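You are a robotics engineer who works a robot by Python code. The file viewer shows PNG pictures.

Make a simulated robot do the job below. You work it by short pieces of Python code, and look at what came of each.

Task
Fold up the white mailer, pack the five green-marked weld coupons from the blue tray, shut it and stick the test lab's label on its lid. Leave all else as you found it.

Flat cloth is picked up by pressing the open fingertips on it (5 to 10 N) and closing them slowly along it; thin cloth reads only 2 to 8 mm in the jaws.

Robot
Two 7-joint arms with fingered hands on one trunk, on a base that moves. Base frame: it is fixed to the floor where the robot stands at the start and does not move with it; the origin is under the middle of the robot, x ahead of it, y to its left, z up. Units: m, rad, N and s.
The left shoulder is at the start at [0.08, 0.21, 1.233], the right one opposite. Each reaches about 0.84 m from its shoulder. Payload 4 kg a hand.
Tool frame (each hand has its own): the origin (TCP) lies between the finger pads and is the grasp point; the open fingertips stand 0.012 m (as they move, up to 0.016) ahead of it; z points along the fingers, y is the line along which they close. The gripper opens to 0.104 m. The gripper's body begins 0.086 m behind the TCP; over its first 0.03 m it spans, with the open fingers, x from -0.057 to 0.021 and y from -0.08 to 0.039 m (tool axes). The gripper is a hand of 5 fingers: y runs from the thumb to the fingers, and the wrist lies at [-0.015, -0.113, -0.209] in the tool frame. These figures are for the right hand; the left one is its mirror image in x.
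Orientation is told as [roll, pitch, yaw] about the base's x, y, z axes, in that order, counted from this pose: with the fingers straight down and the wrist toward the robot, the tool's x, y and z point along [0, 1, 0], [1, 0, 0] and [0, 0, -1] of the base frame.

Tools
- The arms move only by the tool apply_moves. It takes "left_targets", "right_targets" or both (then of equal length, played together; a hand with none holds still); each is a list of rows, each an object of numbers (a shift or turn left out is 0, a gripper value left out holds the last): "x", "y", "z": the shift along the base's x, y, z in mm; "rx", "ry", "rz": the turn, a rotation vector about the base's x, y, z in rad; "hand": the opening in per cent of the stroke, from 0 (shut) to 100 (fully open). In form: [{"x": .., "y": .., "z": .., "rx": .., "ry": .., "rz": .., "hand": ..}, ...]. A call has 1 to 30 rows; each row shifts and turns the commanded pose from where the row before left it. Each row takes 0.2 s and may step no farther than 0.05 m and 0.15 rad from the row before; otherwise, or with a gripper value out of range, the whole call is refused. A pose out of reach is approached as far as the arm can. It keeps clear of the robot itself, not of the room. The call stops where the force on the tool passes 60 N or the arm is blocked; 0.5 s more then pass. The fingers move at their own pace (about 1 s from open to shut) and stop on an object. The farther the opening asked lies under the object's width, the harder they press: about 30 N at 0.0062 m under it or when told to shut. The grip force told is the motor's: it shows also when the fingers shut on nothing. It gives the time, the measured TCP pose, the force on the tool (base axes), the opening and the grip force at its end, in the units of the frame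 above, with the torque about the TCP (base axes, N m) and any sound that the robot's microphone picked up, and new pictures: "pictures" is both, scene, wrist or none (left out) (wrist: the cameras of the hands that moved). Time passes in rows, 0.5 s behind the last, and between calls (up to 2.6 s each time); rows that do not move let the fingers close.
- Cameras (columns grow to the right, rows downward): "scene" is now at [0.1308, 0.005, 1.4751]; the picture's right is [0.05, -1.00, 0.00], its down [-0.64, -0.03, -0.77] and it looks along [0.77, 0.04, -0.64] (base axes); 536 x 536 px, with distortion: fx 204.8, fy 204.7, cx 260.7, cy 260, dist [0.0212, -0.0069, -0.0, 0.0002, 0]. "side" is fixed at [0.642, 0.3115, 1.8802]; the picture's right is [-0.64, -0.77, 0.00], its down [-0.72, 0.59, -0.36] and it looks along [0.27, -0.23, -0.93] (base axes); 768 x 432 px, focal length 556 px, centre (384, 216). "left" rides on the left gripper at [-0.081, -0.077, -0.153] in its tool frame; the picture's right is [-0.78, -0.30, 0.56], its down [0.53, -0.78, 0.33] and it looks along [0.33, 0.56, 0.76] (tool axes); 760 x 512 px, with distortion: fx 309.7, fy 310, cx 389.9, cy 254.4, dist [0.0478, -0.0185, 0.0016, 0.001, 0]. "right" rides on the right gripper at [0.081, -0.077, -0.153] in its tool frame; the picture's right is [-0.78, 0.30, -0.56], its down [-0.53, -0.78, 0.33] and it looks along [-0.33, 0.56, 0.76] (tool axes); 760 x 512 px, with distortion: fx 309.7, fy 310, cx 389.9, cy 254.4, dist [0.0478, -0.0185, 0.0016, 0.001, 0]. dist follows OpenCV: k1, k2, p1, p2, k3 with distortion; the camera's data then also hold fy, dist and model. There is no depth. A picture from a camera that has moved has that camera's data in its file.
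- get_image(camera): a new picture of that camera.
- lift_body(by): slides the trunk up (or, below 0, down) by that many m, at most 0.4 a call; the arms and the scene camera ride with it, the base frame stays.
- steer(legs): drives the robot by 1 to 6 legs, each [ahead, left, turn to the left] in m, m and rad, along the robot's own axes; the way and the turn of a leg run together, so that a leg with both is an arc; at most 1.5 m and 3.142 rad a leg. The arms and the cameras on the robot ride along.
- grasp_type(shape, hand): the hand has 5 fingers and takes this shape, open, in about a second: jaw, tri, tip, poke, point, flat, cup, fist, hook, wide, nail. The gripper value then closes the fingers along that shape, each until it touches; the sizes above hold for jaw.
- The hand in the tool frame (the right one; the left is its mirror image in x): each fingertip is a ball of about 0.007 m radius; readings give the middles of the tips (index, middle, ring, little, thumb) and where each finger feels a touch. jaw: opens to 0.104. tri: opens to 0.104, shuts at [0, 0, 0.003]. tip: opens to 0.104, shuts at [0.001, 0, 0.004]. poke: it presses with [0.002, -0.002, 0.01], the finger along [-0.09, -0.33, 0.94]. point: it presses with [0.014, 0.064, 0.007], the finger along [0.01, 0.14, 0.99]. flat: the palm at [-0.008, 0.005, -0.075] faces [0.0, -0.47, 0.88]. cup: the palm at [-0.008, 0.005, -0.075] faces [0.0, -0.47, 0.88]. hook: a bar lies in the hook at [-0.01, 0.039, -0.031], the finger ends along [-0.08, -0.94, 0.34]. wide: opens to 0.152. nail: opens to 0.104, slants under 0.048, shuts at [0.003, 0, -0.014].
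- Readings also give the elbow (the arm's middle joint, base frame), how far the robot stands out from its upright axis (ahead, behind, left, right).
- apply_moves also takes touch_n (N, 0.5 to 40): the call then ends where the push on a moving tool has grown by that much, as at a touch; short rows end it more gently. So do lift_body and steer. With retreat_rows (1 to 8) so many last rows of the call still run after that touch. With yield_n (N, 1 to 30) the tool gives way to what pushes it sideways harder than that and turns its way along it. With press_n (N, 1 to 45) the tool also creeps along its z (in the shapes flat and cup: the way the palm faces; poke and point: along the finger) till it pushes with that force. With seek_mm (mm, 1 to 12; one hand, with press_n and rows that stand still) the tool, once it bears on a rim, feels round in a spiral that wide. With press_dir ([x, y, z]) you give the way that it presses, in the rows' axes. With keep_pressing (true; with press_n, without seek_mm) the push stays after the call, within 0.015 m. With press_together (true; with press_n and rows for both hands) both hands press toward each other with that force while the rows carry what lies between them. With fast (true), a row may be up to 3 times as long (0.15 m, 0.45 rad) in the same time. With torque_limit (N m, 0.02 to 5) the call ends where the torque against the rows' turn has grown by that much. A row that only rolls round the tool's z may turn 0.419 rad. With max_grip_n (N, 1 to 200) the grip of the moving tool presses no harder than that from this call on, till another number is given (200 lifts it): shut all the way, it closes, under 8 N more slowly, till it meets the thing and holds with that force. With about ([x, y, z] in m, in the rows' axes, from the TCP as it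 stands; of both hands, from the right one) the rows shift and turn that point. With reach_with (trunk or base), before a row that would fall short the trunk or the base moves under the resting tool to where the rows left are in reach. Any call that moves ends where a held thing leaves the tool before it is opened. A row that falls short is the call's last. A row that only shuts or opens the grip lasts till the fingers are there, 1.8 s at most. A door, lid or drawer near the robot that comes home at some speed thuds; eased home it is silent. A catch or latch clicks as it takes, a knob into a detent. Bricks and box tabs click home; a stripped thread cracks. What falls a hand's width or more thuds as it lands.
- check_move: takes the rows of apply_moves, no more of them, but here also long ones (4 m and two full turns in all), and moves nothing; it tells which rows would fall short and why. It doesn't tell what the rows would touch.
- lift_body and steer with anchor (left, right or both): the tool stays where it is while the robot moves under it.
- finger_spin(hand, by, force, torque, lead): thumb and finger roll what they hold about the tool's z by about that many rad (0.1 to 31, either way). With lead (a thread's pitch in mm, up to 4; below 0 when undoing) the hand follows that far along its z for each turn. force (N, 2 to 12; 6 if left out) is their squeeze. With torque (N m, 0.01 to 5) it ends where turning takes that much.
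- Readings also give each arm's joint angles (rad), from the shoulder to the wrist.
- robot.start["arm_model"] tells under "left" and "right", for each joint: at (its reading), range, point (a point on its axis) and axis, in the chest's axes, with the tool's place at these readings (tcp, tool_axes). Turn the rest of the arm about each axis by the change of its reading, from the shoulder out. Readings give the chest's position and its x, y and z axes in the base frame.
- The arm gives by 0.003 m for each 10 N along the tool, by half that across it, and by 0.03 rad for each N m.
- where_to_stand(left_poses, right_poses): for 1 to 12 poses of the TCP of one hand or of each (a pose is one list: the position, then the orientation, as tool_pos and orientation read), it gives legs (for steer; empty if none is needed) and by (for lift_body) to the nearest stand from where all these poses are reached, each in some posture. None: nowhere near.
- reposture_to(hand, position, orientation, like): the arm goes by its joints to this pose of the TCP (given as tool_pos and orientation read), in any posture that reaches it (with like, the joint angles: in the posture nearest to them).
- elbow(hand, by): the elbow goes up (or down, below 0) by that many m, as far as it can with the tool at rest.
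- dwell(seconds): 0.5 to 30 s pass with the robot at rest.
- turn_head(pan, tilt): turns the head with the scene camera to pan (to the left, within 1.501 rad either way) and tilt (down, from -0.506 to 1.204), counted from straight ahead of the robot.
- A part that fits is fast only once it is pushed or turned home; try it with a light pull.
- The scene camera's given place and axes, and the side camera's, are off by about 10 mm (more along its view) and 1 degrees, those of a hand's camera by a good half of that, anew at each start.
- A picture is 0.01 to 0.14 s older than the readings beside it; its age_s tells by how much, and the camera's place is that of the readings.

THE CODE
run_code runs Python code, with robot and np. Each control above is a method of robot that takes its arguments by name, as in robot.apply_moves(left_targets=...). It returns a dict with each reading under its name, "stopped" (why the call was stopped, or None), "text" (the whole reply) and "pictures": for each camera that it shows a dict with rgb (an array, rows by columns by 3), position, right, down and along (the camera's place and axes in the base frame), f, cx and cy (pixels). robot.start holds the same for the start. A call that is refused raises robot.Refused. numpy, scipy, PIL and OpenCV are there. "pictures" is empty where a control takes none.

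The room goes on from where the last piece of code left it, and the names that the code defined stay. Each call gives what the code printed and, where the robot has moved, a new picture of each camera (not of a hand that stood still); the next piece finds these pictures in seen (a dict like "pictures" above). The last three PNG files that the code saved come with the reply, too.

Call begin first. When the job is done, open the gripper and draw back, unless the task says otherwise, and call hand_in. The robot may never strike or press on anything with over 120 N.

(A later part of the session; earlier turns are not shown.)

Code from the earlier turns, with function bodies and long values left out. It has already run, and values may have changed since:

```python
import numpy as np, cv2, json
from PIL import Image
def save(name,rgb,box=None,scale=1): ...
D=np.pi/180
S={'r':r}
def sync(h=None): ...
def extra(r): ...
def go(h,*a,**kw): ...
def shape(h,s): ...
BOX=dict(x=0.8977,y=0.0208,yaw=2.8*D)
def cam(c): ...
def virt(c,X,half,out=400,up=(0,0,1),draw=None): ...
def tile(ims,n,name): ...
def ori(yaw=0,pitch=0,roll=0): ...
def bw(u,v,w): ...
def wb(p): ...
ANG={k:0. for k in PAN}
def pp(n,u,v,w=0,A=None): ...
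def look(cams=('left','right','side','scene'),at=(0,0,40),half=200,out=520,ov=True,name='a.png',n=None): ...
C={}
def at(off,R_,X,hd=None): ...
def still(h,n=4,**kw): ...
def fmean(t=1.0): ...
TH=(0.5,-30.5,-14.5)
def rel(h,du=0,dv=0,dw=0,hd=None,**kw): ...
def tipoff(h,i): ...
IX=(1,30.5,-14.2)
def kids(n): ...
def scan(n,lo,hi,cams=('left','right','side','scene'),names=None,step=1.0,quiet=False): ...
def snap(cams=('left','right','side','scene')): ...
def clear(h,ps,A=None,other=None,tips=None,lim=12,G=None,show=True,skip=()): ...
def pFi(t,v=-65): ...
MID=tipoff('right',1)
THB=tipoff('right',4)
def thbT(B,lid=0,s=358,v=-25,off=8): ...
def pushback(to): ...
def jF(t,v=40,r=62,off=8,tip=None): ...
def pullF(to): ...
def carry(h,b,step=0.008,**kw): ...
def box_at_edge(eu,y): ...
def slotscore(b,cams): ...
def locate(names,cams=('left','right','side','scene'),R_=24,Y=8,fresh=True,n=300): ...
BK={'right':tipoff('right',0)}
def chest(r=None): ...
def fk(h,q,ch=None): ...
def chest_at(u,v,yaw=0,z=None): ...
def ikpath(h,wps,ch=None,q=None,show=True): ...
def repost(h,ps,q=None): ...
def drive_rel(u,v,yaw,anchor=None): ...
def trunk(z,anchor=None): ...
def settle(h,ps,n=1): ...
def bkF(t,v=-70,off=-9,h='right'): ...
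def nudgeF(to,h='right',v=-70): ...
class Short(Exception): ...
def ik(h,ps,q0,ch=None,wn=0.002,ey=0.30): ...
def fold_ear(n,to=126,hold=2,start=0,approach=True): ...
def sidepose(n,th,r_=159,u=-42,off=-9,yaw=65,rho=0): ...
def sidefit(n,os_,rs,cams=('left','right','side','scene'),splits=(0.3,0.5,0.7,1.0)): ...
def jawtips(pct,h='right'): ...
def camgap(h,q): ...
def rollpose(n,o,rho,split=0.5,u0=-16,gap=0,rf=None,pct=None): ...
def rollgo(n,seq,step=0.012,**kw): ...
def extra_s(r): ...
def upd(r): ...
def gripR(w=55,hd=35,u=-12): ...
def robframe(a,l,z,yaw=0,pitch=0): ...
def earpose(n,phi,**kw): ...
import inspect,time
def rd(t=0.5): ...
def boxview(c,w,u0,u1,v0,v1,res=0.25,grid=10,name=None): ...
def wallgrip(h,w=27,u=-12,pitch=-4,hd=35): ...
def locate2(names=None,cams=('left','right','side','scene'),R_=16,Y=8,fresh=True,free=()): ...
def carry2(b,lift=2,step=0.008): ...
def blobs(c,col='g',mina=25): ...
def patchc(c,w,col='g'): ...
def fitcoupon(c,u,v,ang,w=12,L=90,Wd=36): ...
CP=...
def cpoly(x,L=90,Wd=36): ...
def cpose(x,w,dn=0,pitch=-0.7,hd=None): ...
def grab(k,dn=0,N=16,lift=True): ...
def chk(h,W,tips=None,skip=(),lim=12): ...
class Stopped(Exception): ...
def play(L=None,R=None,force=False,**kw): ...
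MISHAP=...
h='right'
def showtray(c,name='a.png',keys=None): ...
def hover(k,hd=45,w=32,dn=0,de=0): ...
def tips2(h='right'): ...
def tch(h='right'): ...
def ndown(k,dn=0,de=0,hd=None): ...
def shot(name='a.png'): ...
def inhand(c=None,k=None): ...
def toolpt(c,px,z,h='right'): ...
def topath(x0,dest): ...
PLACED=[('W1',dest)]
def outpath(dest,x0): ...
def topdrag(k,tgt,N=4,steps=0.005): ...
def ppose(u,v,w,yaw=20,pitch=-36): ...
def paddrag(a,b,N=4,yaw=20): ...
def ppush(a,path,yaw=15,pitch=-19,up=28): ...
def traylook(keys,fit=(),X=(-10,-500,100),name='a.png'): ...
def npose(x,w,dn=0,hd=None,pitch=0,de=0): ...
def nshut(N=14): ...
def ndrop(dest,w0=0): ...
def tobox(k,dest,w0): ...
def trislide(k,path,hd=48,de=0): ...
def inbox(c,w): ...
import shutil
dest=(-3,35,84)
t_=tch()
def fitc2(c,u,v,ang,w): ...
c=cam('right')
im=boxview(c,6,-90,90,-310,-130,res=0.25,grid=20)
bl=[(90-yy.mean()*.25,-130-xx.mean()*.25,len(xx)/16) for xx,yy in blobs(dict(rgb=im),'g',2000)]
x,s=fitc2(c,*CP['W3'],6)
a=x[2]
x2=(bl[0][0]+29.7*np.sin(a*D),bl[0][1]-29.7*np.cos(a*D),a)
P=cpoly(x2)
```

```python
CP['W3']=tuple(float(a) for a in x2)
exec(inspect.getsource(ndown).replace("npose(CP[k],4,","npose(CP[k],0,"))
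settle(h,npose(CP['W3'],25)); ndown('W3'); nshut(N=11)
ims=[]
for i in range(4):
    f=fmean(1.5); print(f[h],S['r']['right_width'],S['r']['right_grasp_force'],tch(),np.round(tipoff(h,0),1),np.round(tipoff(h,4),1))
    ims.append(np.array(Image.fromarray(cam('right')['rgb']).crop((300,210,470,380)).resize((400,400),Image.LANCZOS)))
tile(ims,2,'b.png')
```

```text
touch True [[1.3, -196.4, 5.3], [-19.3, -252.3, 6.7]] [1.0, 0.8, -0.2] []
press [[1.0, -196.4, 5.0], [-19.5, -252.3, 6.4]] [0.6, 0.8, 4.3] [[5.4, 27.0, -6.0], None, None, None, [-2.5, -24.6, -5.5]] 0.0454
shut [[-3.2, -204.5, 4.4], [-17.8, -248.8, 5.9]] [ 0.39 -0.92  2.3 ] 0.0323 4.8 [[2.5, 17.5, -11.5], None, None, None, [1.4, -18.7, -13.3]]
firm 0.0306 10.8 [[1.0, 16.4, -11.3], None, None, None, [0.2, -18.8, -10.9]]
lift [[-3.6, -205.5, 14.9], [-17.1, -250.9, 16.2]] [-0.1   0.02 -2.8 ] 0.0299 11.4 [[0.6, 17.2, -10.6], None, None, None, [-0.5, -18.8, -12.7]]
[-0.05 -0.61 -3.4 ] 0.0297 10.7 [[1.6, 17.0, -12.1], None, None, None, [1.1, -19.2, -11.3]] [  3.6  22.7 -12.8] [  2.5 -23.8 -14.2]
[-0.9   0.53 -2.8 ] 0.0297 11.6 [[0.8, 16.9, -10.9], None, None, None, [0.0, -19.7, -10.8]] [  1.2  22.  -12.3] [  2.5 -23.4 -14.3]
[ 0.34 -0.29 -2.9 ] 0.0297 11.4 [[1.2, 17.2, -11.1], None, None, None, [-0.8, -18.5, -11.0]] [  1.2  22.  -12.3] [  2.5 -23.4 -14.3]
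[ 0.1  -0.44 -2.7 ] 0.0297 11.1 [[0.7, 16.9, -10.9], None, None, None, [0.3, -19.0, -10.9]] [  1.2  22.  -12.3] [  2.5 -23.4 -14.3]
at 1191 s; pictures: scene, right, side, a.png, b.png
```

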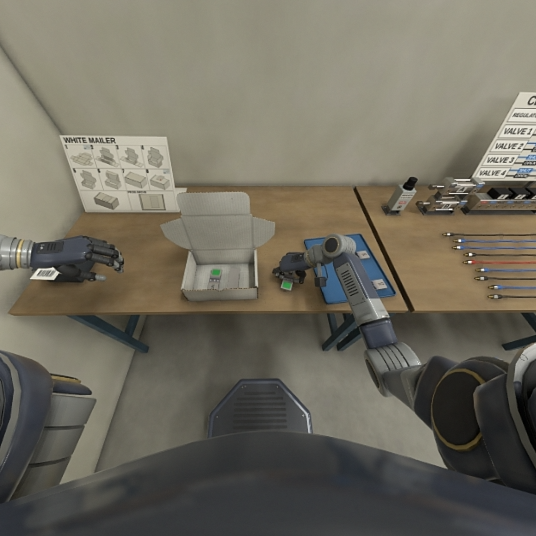

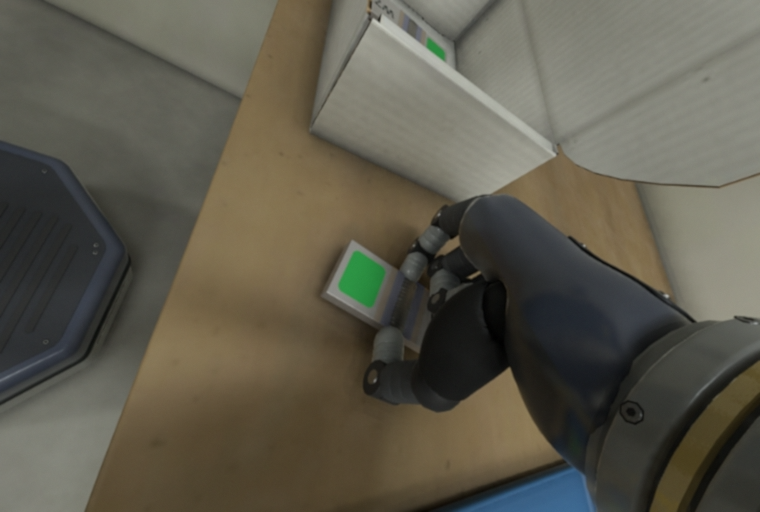

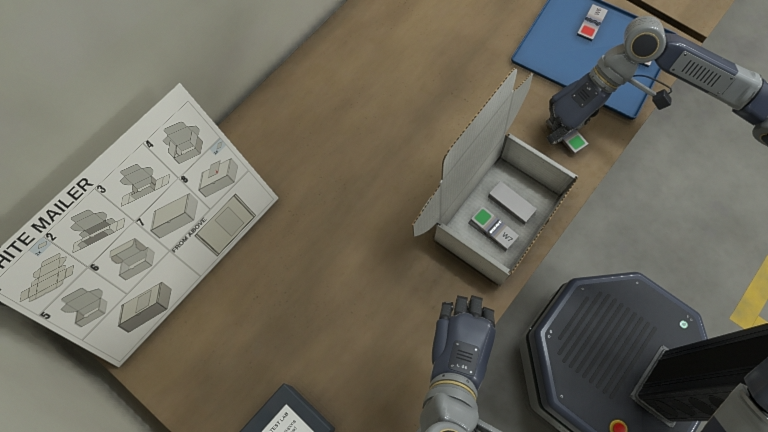

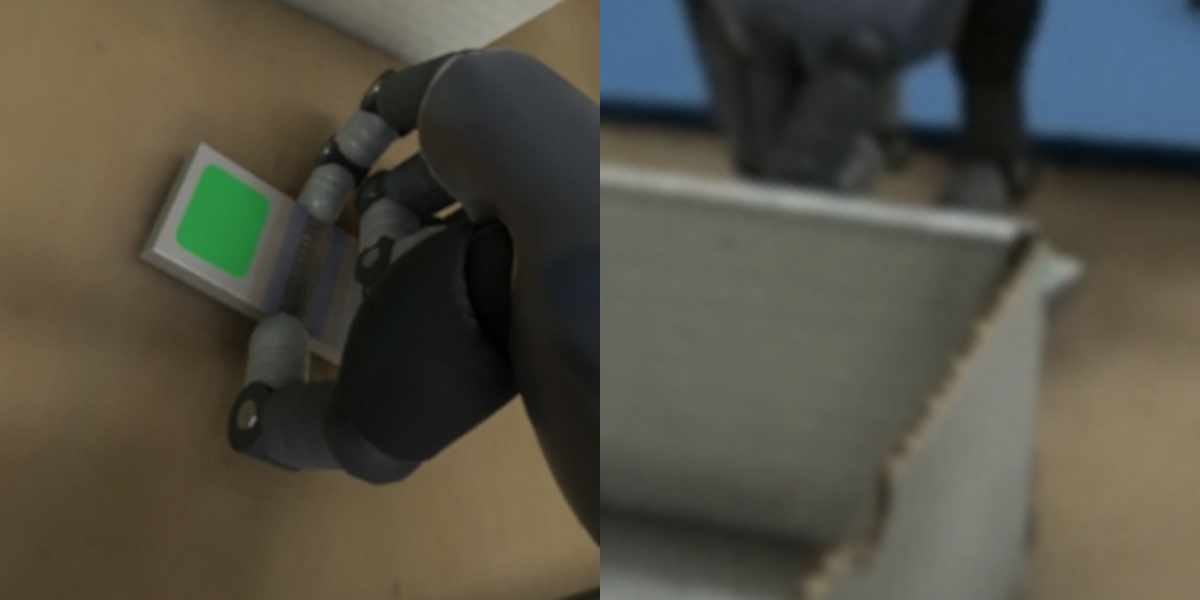

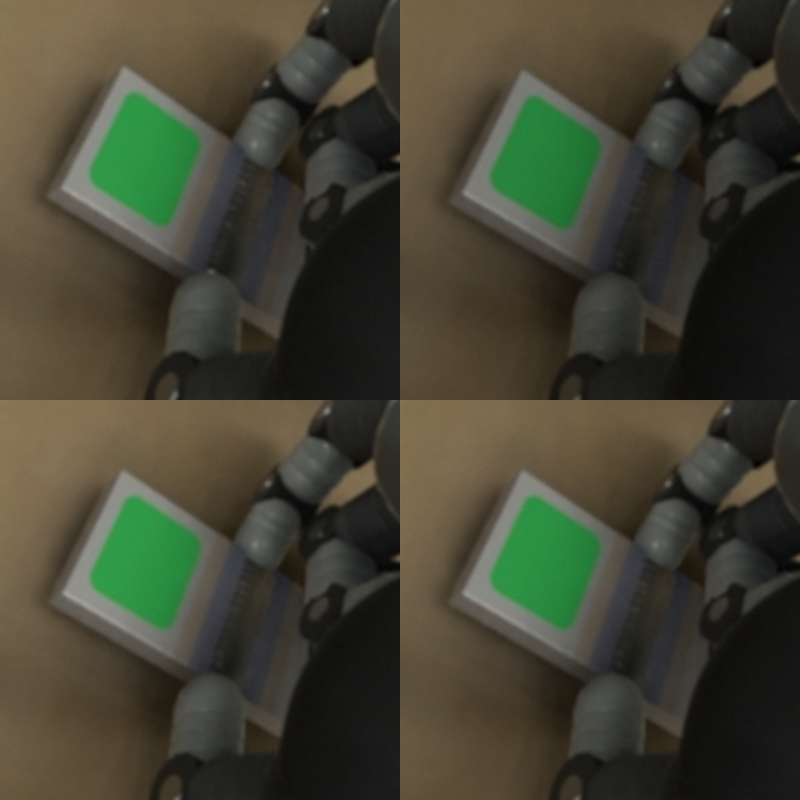

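```python
x0=CP['W3']; dest=(-3,-32,84)
r=go(h,[npose(x0,50),npose((-10,-210,74),85),npose((-10,-190,76),104)],step=0.011,astep=0.04,quiet=True); print(r['right_width'],r['right_grasp_force'],tch())
r=go(h,[npose((-10,-120,79),106),npose((-5,-45,83),106),npose(dest,98),npose(dest,45)],step=0.012,astep=0.04,quiet=True); print(r['right_width'],r['right_grasp_force'],tch())
C['held']=cam('right'); ndrop(dest,17); PLACED.append(('W3',dest))
go(h,[npose((-15,-120,75),120),npose((-30,-230,65),130)],quiet=True)
locate2(R_=0,free=('B','F','lid'))
tile([np.array(Image.fromarray(C['held']['rgb']).crop((250,170,550,470)).resize((520,520),Image.LANCZOS))]+[virt(C[c],bw(0,0,10),0.14,520)['rgb'] for c in('right','side','scene')],2,'a.png')
```

```text
0.0297 11.0 [[2.0, 16.6, -10.6], None, None, None, [0.1, -19.8, -10.4]]
0.0297 10.7 [[0.5, 17.8, -10.8], None, None, None, [0.4, -19.1, -10.3]]
down True [[-1.4, -8.0, 26.4], [-6.2, -53.3, 27.6]] [0.0, 0.0, -2.3] [[0.1, 17.7, -10.9], None, None, None, [0.6, -19.2, -12.0]]
press [[-1.5, -8.1, 26.1], [-6.3, -53.4, 27.2]] [0.1, -0.2, 1.4]
open 0.0414 [] [0.2, 0.2, -0.7]
locate [805.75 -93.1   13.61  85.65  88.     0.03] 340
at 1207 s; pictures: scene, right, side, a.png
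```

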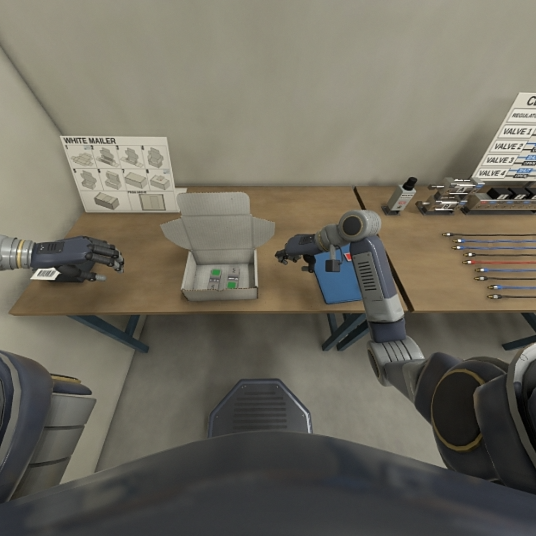

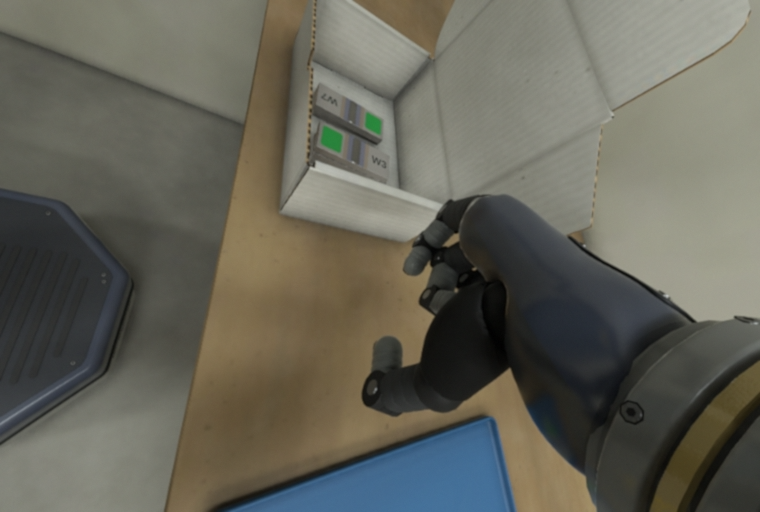

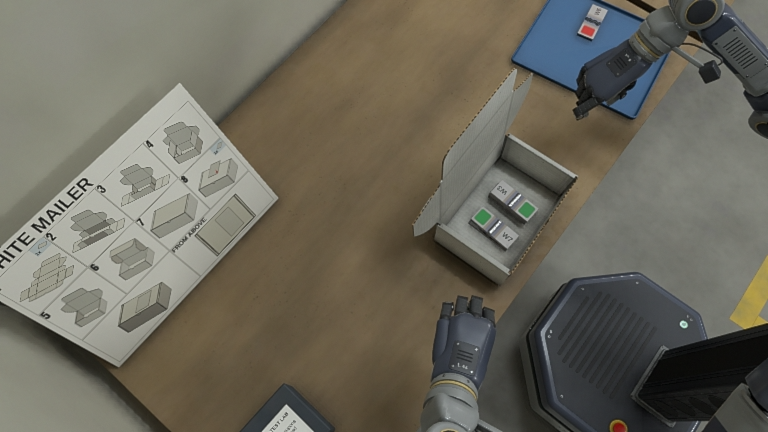

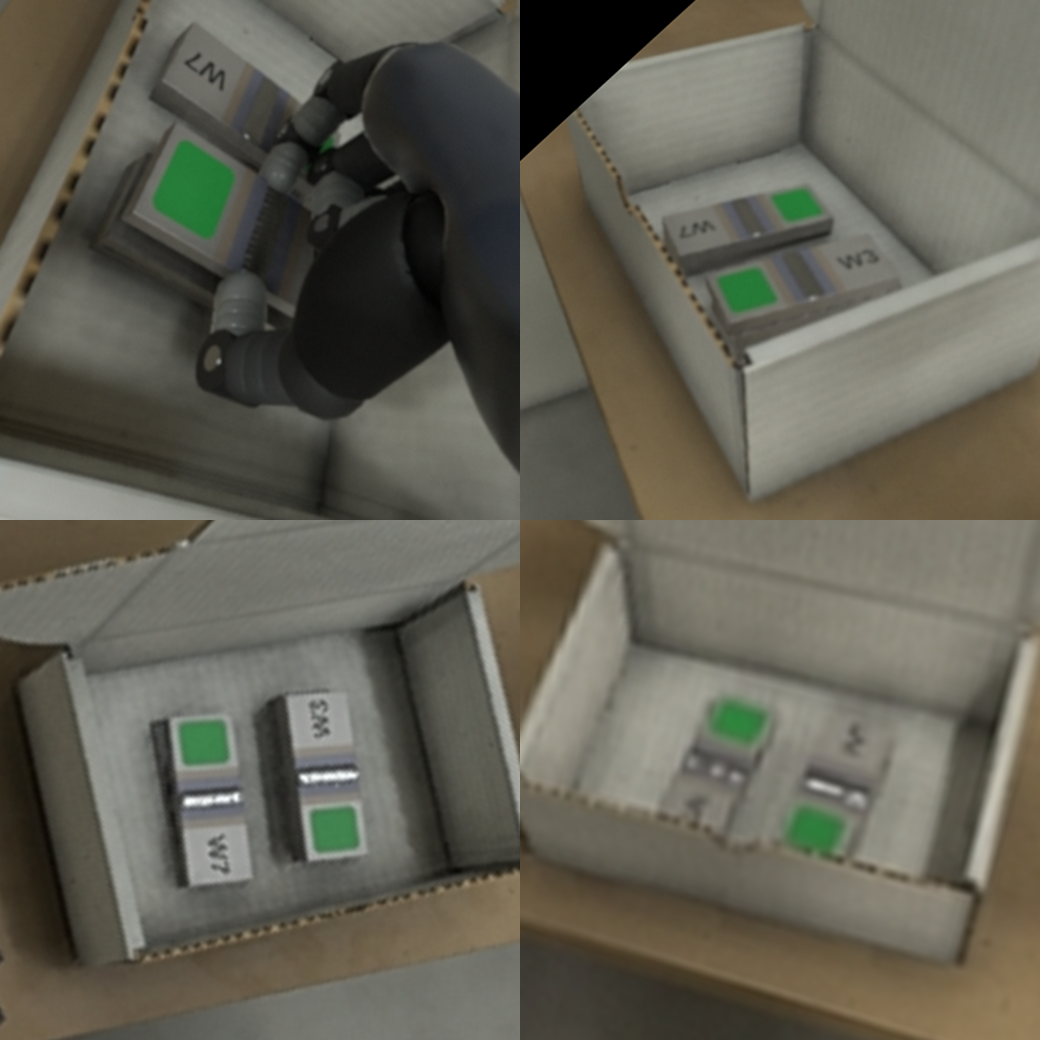

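```python
c=cam('side')
src=np.float32([[180,84],[278,199],[121,366],[-45,262]])
Hm=cv2.getPerspectiveTransform(np.float32([[180,84],[278,199],[121,366],[-25,280]]),np.float32([[1200,0],[1200,800],[0,800],[0,0]]))
acc=np.mean([cam('side')['rgb'].astype(np.float32) for _ in range(3)],0)
save('a.png',np.clip(cv2.warpPerspective(acc,Hm,(1200,800),flags=cv2.INTER_CUBIC),0,255))
print(BK,IX,TH,MID,THB)
```

```text
{'right': array([0.8, 9.5, 4.2]), 'left': array([-1.3,  8.9,  3.5])} (1, 30.5, -14.2) (0.5, -30.5, -14.5) [-10.4  26.2   3.9] [ -0.3 -26.3   3. ]
at 1207 s; pictures: a.png
```

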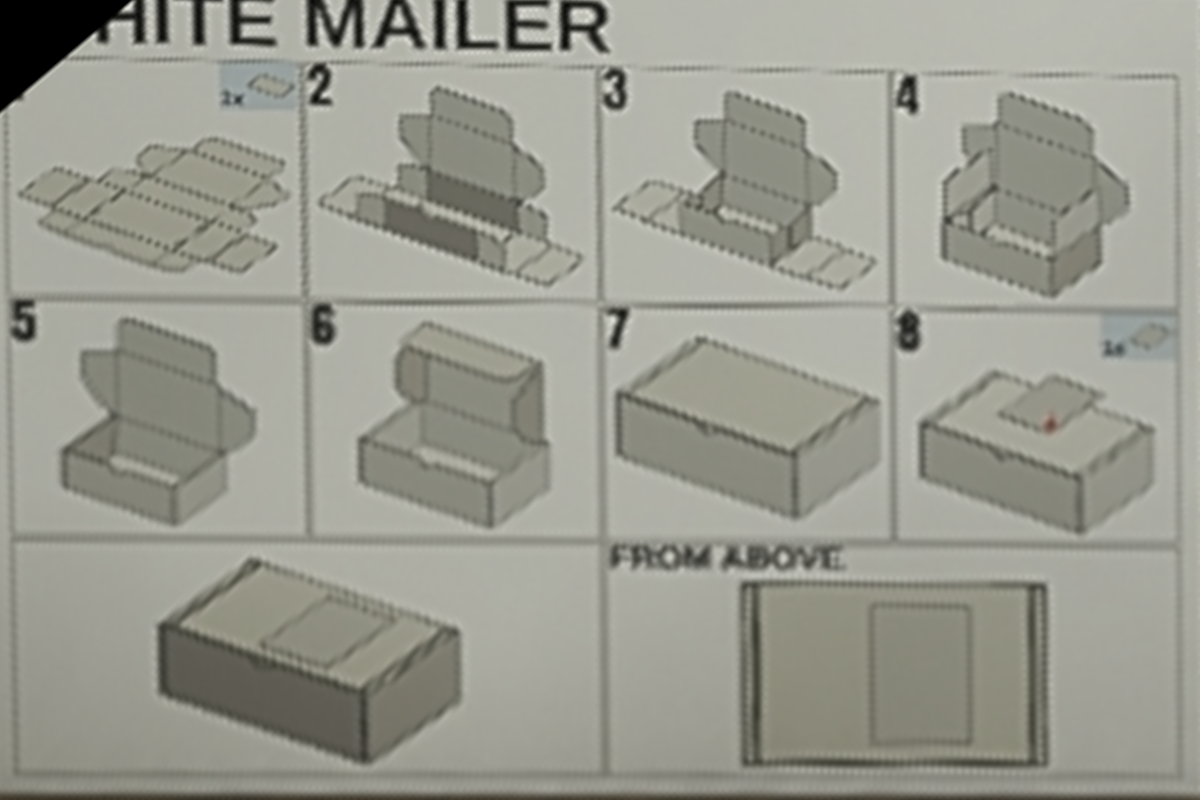

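```python
sync(); go('right',at((0,0,0),ori(60,-15),(-60,-400,170)),quiet=True); go('left',at((0,0,0),ori(-70,-30),(-70,190,190)),quiet=True)
drive_rel(-480,0,0)
shape('right','poke'); shape('left','poke'); sync(); 
still('left',2,quiet=True); PKs={hh:tipoff(hh,0) for hh in('left','right')}; PT_={hh:np.array(S['r'][hh+'_fingertips']) for hh in('left','right')}; print(PKs)
locate2(R_=0,free=('B','F','lid'))
def supL(gap=0,lid=None,a=118,v=104,yaw=-50,pitch=-45):
    A={'lid':ANG['lid'] if lid is None else lid}
    return at(PKs['left'],ori(yaw,pitch),pp('lid',156.5+a,v,7+gap,A))
def pushT(T,lid=0,r_=62,v=-15,gap=0,yaw=15):
    A={'lid':lid,'T':T}; th=ANG['B']+lid+T
    return at(PKs['right'],ori(yaw,np.interp(th,[86,130,185],[0,-15,-25])),pp('T',301.5+r_,v,-8.5-gap,A))
ps=supL(lid=3); q,e=ik('left',ps,np.array(S['r']['left_joint angles'])); print(np.round(q,2),round(e,4),camgap('left',q))
for T in(0,60,95): clear('left',ps,{'T':T,'lid':3},lim=15)
q=np.array(S['r']['right_joint angles'])
for T in(0,20,40,60,80,97):
    p2=pushT(T,3); q,e=ik('right',p2,q); print(T,np.round(wb(p2[0])),np.round(q,2),round(e,4),camgap('right',q),end=' '); clear('right',p2,{'T':T,'lid':3},other=ps,lim=15)
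```

```text
base [-483.   -0.    0.] -0.2 None
{'left': array([-2.4,  0.9,  2.2]), 'right': array([1.7, 0.4, 3.4])}
locate [805.   -94.32  13.72  85.62  88.1   -0.48] 408
[ 0.76  0.42 -0.67  1.62  1.42 -1.02 -1.03] 0.0 111
L clear: idxT-lid:-1 idxT-wL:0 mid-T:2 idx-lid:3 idx-wL:3 idx-T:10 mid-lid:13
L clear: idxT-lid:-1 idxT-wL:0 idx-lid:3 idx-wL:3 idx-T:4 mid-T:11 mid-lid:13
L clear: idxT-lid:-1 idxT-wL:0 idx-T:1 idx-lid:3 idx-wL:3 mid-lid:13 mid-T:14
0 [ 94. -17. 292.] [ 0.23  1.35 -1.02  1.44  0.79 -1.58  0.68] 0.0 117 R clear: idxT-T:-1 idx-T:2
20 [ 72. -17. 292.] [ 0.25  1.21 -0.96  1.65  0.61 -1.61  0.71] 0.0 117 R clear: idxT-T:-1 idx-T:5
40 [ 51. -17. 284.] [ 0.27  1.06 -0.96  1.83  0.42 -1.6   0.72] 0.0 117 R clear: idxT-T:-1 idx-T:8
60 [ 35. -17. 269.] [ 0.3   0.94 -1.    1.94  0.28 -1.57  0.72] 0.0 117 R clear: idxT-T:-1 idx-T:11
80 [ 24. -17. 250.] [ 0.34  0.8  -1.05  2.01  0.13 -1.5   0.7 ] 0.0 117 R clear: idxT-T:-1 idx-T:12
97 [ 20. -17. 232.] [ 0.39  0.67 -1.12  2.04  0.01 -1.4   0.68] 0.0 117 R clear: idxT-T:-1 idx-T:13
at 1215 s; pictures: scene, right, left, side
```

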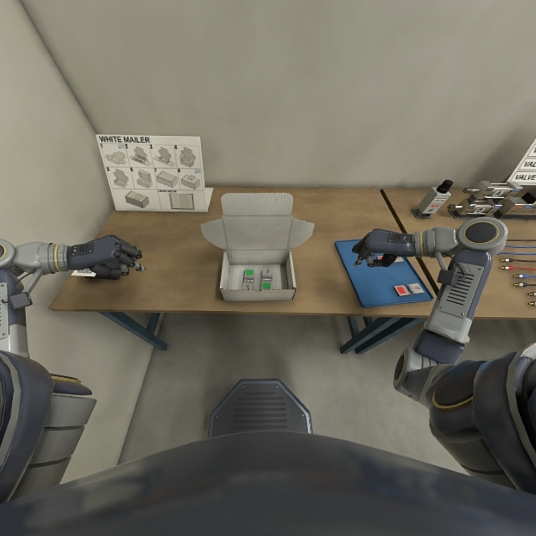

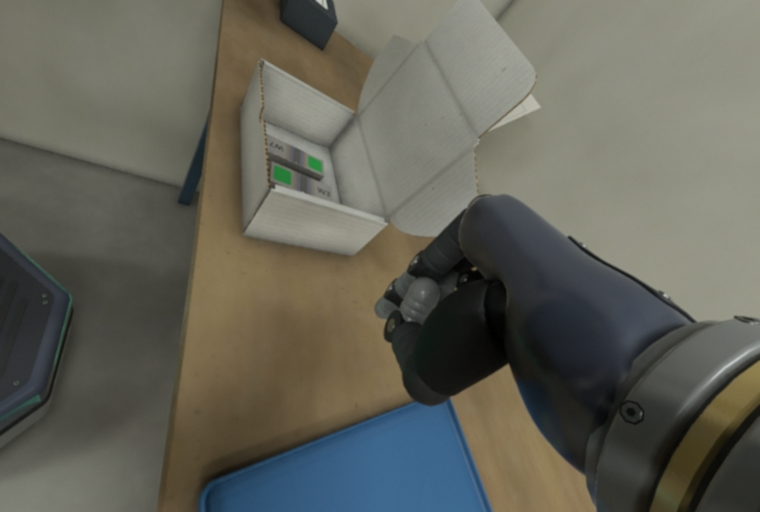

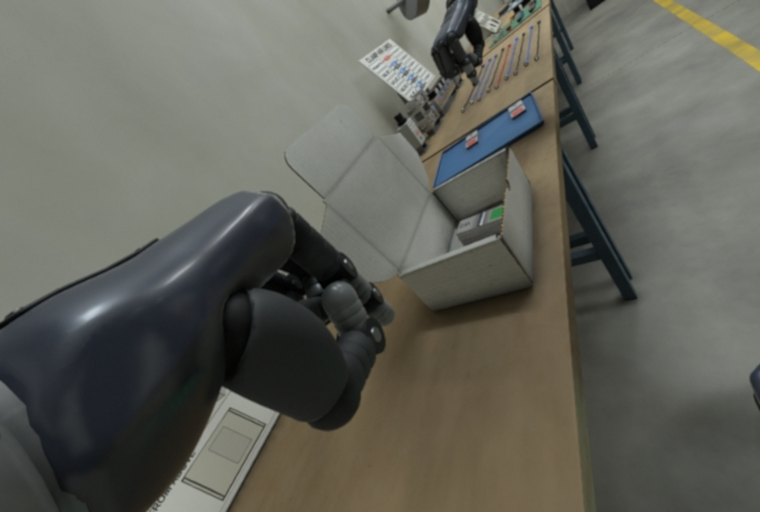

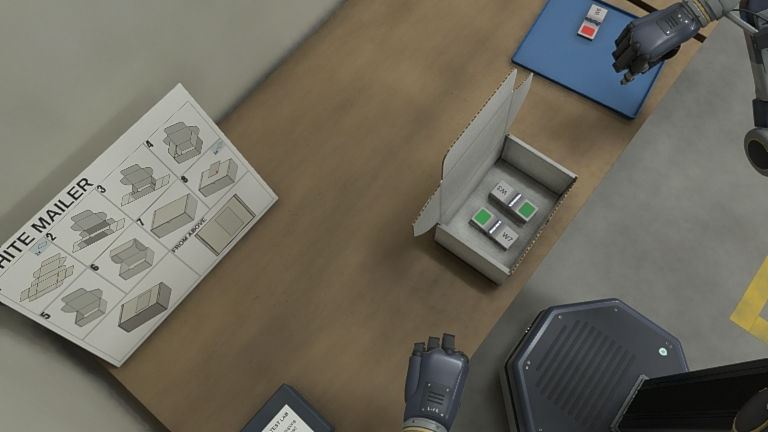

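```python
LS=10
ps=supL(lid=LS,a=112,v=106,yaw=-45,pitch=-50); q,e=ik('left',ps,np.array(S['r']['left_joint angles'])); print(np.round(q,2),round(e,4),camgap('left',q))
for T in(0,60,95): clear('left',ps,{'T':T,'lid':LS},lim=15)
q=np.array(S['r']['right_joint angles'])
for T in(0,40,70,97):
    p2=pushT(T,LS,v=45,yaw=20); q,e=ik('right',p2,q); print(T,np.round(wb(p2[0])),np.round(q,2),round(e,4),camgap('right',q),end=' '); clear('right',p2,{'T':T,'lid':LS},other=ps,lim=40)
h='left'
p1=supL(gap=50,lid=LS,a=112,v=130,yaw=-45,pitch=-50); chk(h,[p1,ps],skip=('idxT',))
h='right'
up=pushT(0,0,r_=115,v=45,gap=10,yaw=20); mid=at(PKs[h],ori(35,-5),(-20,-200,330)); chk(h,[mid,up,pushT(0,0,v=45,gap=8,yaw=20)])
```

```text
[ 1.05  0.32 -0.97  1.69  1.5  -0.86 -1.13] 0.0 115
L clear: idxT-lid:0 idxT-wL:0 idx-wL:2 idx-lid:4 mid-T:8 mid-lid:11 mid-wL:11 idx-T:12 ring-wL:14
L clear: idxT-lid:0 idxT-wL:0 idx-wL:2 idx-lid:4 idx-T:8 mid-lid:11 mid-wL:11 mid-T:13 ring-wL:14
L clear: idxT-lid:0 idxT-wL:0 idx-wL:2 idx-lid:4 idx-T:5 mid-lid:11 mid-wL:11 mid-T:14 ring-wL:14
0 [ 69.  43. 292.] [ 0.2   1.52 -1.26  1.48  0.95 -1.42  0.86] 0.0 117 R clear: idxT-T:-1 idx-T:3 thbT-T:22 mid-T:27 thb-T:27 midT-T:28 ring-T:32 ringT-T:37
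40 [ 28.  43. 279.] [ 0.23  1.22 -1.18  1.82  0.5  -1.51  0.94] 0.0 117 R clear: idxT-T:-1 idx-T:9 thb-T:29 thbT-T:29 mid-T:34 midT-T:34 ring-T:39
70 [  8.  43. 253.] [ 0.26  1.02 -1.23  1.95  0.24 -1.49  0.94] 0.0 117 R clear: idxT-T:-1 idx-T:12 thb-T:35 thbT-T:36
97 [  3.  43. 224.] [ 0.3   0.83 -1.29  1.98  0.03 -1.39  0.9 ] 0.0 117 R clear: idxT-T:-1 idx-T:13 mid-T:40
q end [ 1.05  0.32 -0.97  1.69  1.5  -0.86 -1.13]
   [115.  43. 308.] 0.0001 117 {('idxT', 'T'): 6}
   [113.  43. 290.] 0.0001 117 {('idx', 'T'): 7, ('idxT', 'T'): 5}
q end [ 0.15  1.63 -1.37  1.22  1.12 -1.3   0.74]
at 1215 s; pictures: none, as the robot has not moved
```

```python
go('left',p1,quiet=True); settle('left',ps)
h='right'; go(h,[mid,up],quiet=True); settle(h,up); go(h,pushT(0,0,v=45,gap=8,yaw=20),step=0.015,quiet=True)
print(fmean(0.5),S['r']['right_joint angles'])
go(h,[pushT(0,0,v=45,yaw=20),pushT(6,LS*0.6,v=45,yaw=20),pushT(12,LS,v=45,yaw=20)]+[pushT(T,LS,v=45,yaw=20) for T in (20,28,36,45)],step=0.01,quiet=True)
print(fmean(0.8),tch('left'),tch('right'))
ANG.update(lid=LS,T=45)
look(at=(50,30,170),half=200)
```

```text
{'left': array([-0.1 ,  0.85,  0.6 ]), 'right': array([ 0.8, -0.5, -0.6])} [0.061, 1.407, -1.014, 1.248, 0.805, -1.51, 0.616]
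{'left': array([-4.19, -0.31, -3.1 ]), 'right': array([2.93, 1.04, 0.6 ])} [[3.3, 4.1, 10.7], None, None, None, None] [[4.1, -3.4, 5.6], None, None, None, None]
at 1230 s; pictures: scene, right, left, side, a.png
```

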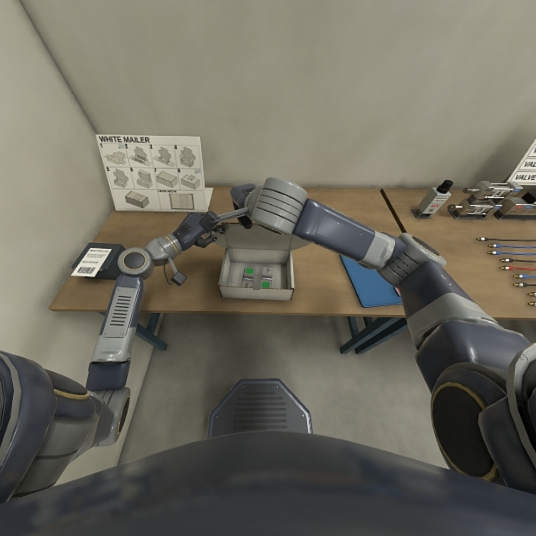

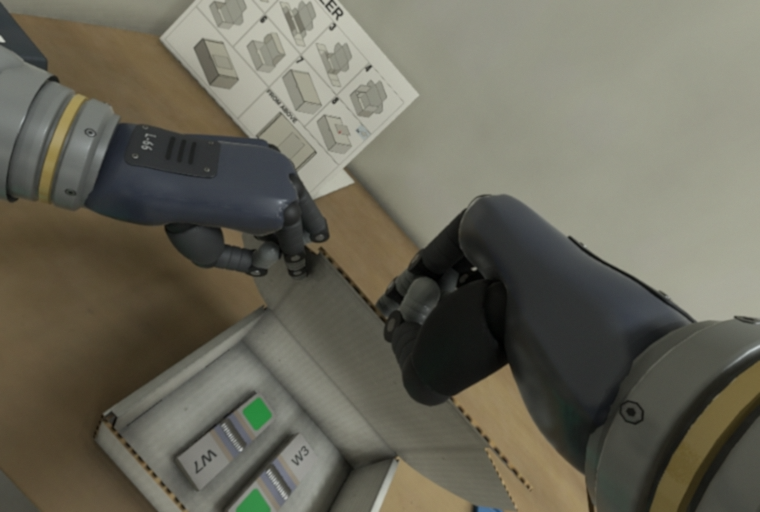

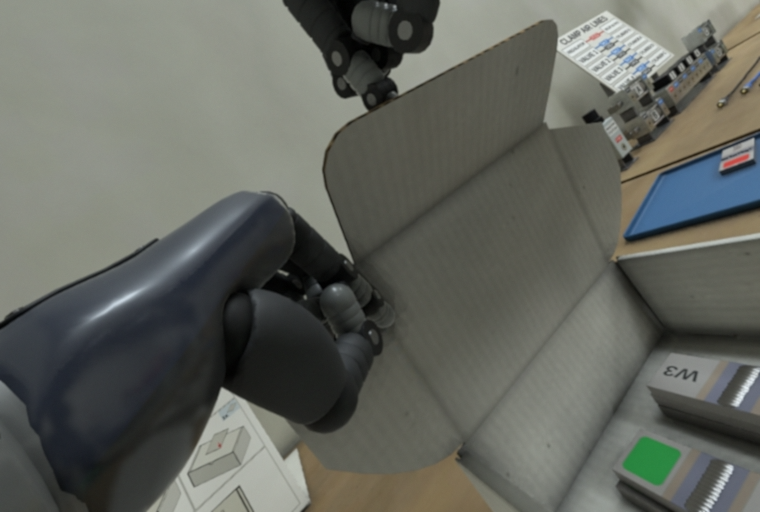

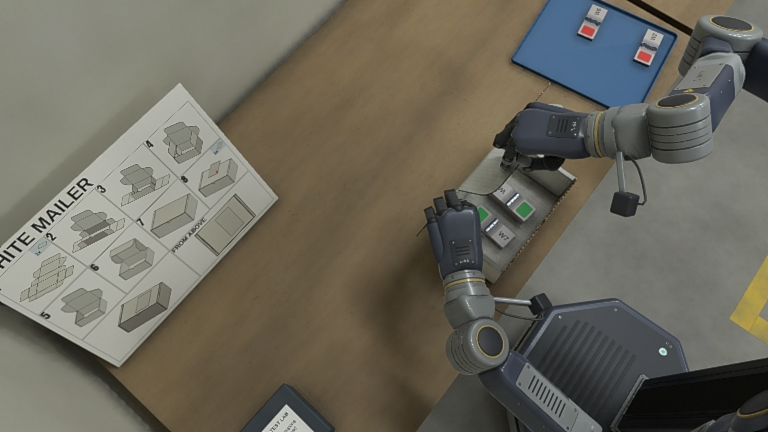

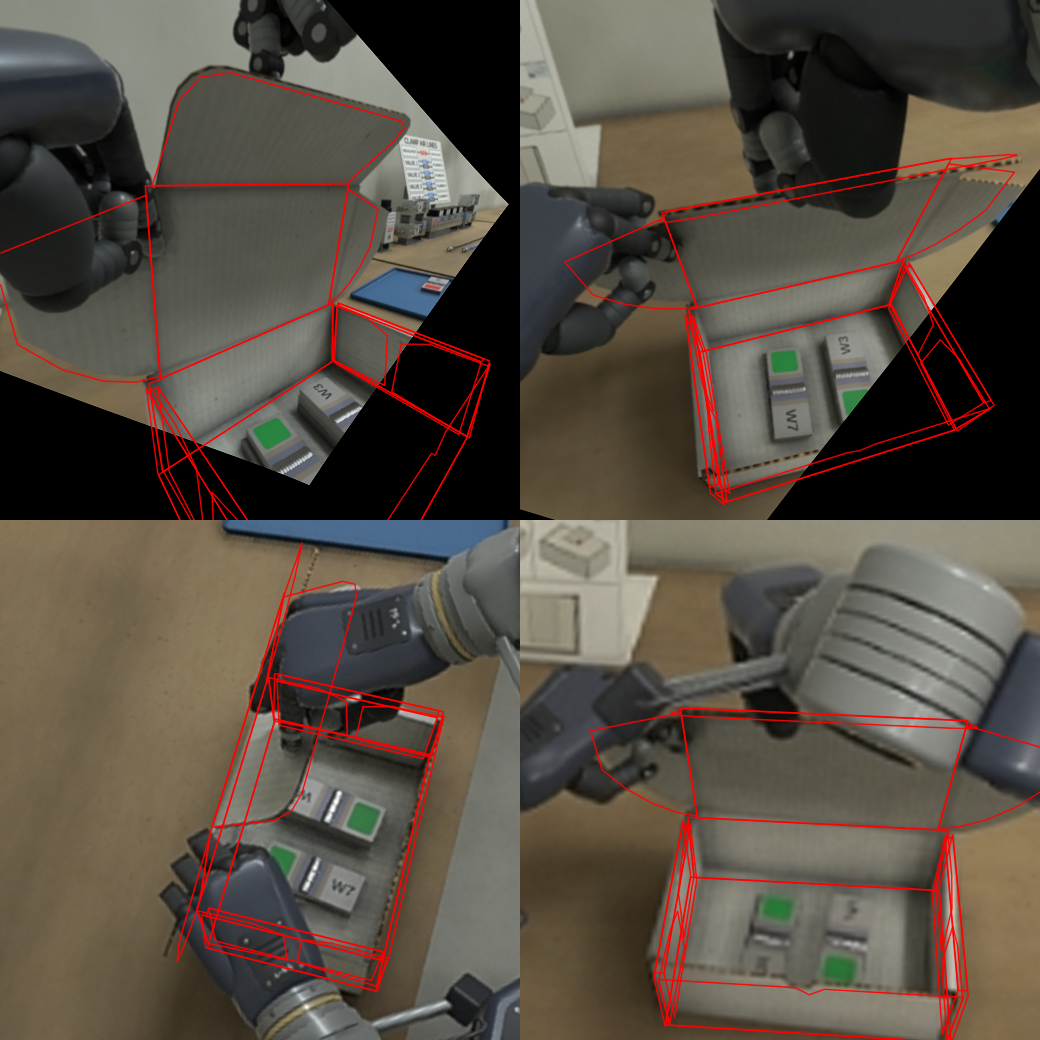

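```python
BOX['yaw']-=2.5*D
locate2(R_=4,Y=2,free=('B','lid','T'),fresh=False)
LS=ANG['lid']
go(h,[pushT(T,LS,v=45,yaw=20) for T in (52,60,68,76,84,90,96)],step=0.01,quiet=True)
print(fmean(1.5),tch('left'),tch('right'))
ANG['T']=94; locate2(R_=0,free=('B','lid','T'))
look(at=(50,30,170),half=200,name='b.png')
go(h,[pushT(T,l,v=45,yaw=20) for T,l in ((84,LS),(72,LS),(60,LS*0.6),(50,2))],step=0.015,quiet=True); rel(h,0,-20,40,quiet=True)
rel('left',-40,40,0,quiet=True)
ANG.update(lid=0); snap(); scan('T',45,85); locate2(R_=0,free=('B','lid','T'),fresh=False)
look(at=(50,30,170),half=200)
```

```text
locate [812.02 -88.58   8.97  86.81  12.36  43.57] 134
{'left': array([-0.4 ,  0.06,  0.9 ]), 'right': array([-0.87, -1.68,  3.  ])} [] [[3.3, 4.4, 11.5], None, None, None, None]
locate [813.46 -88.74   8.81  87.74  11.31  91.46] 200
scan T [(65.0, 110), (57.0, 45)]
locate [813.48 -89.93   9.08  88.61  -0.05  63.73] 265
at 1237 s; pictures: scene, right, left, side, b.png, a.png
```

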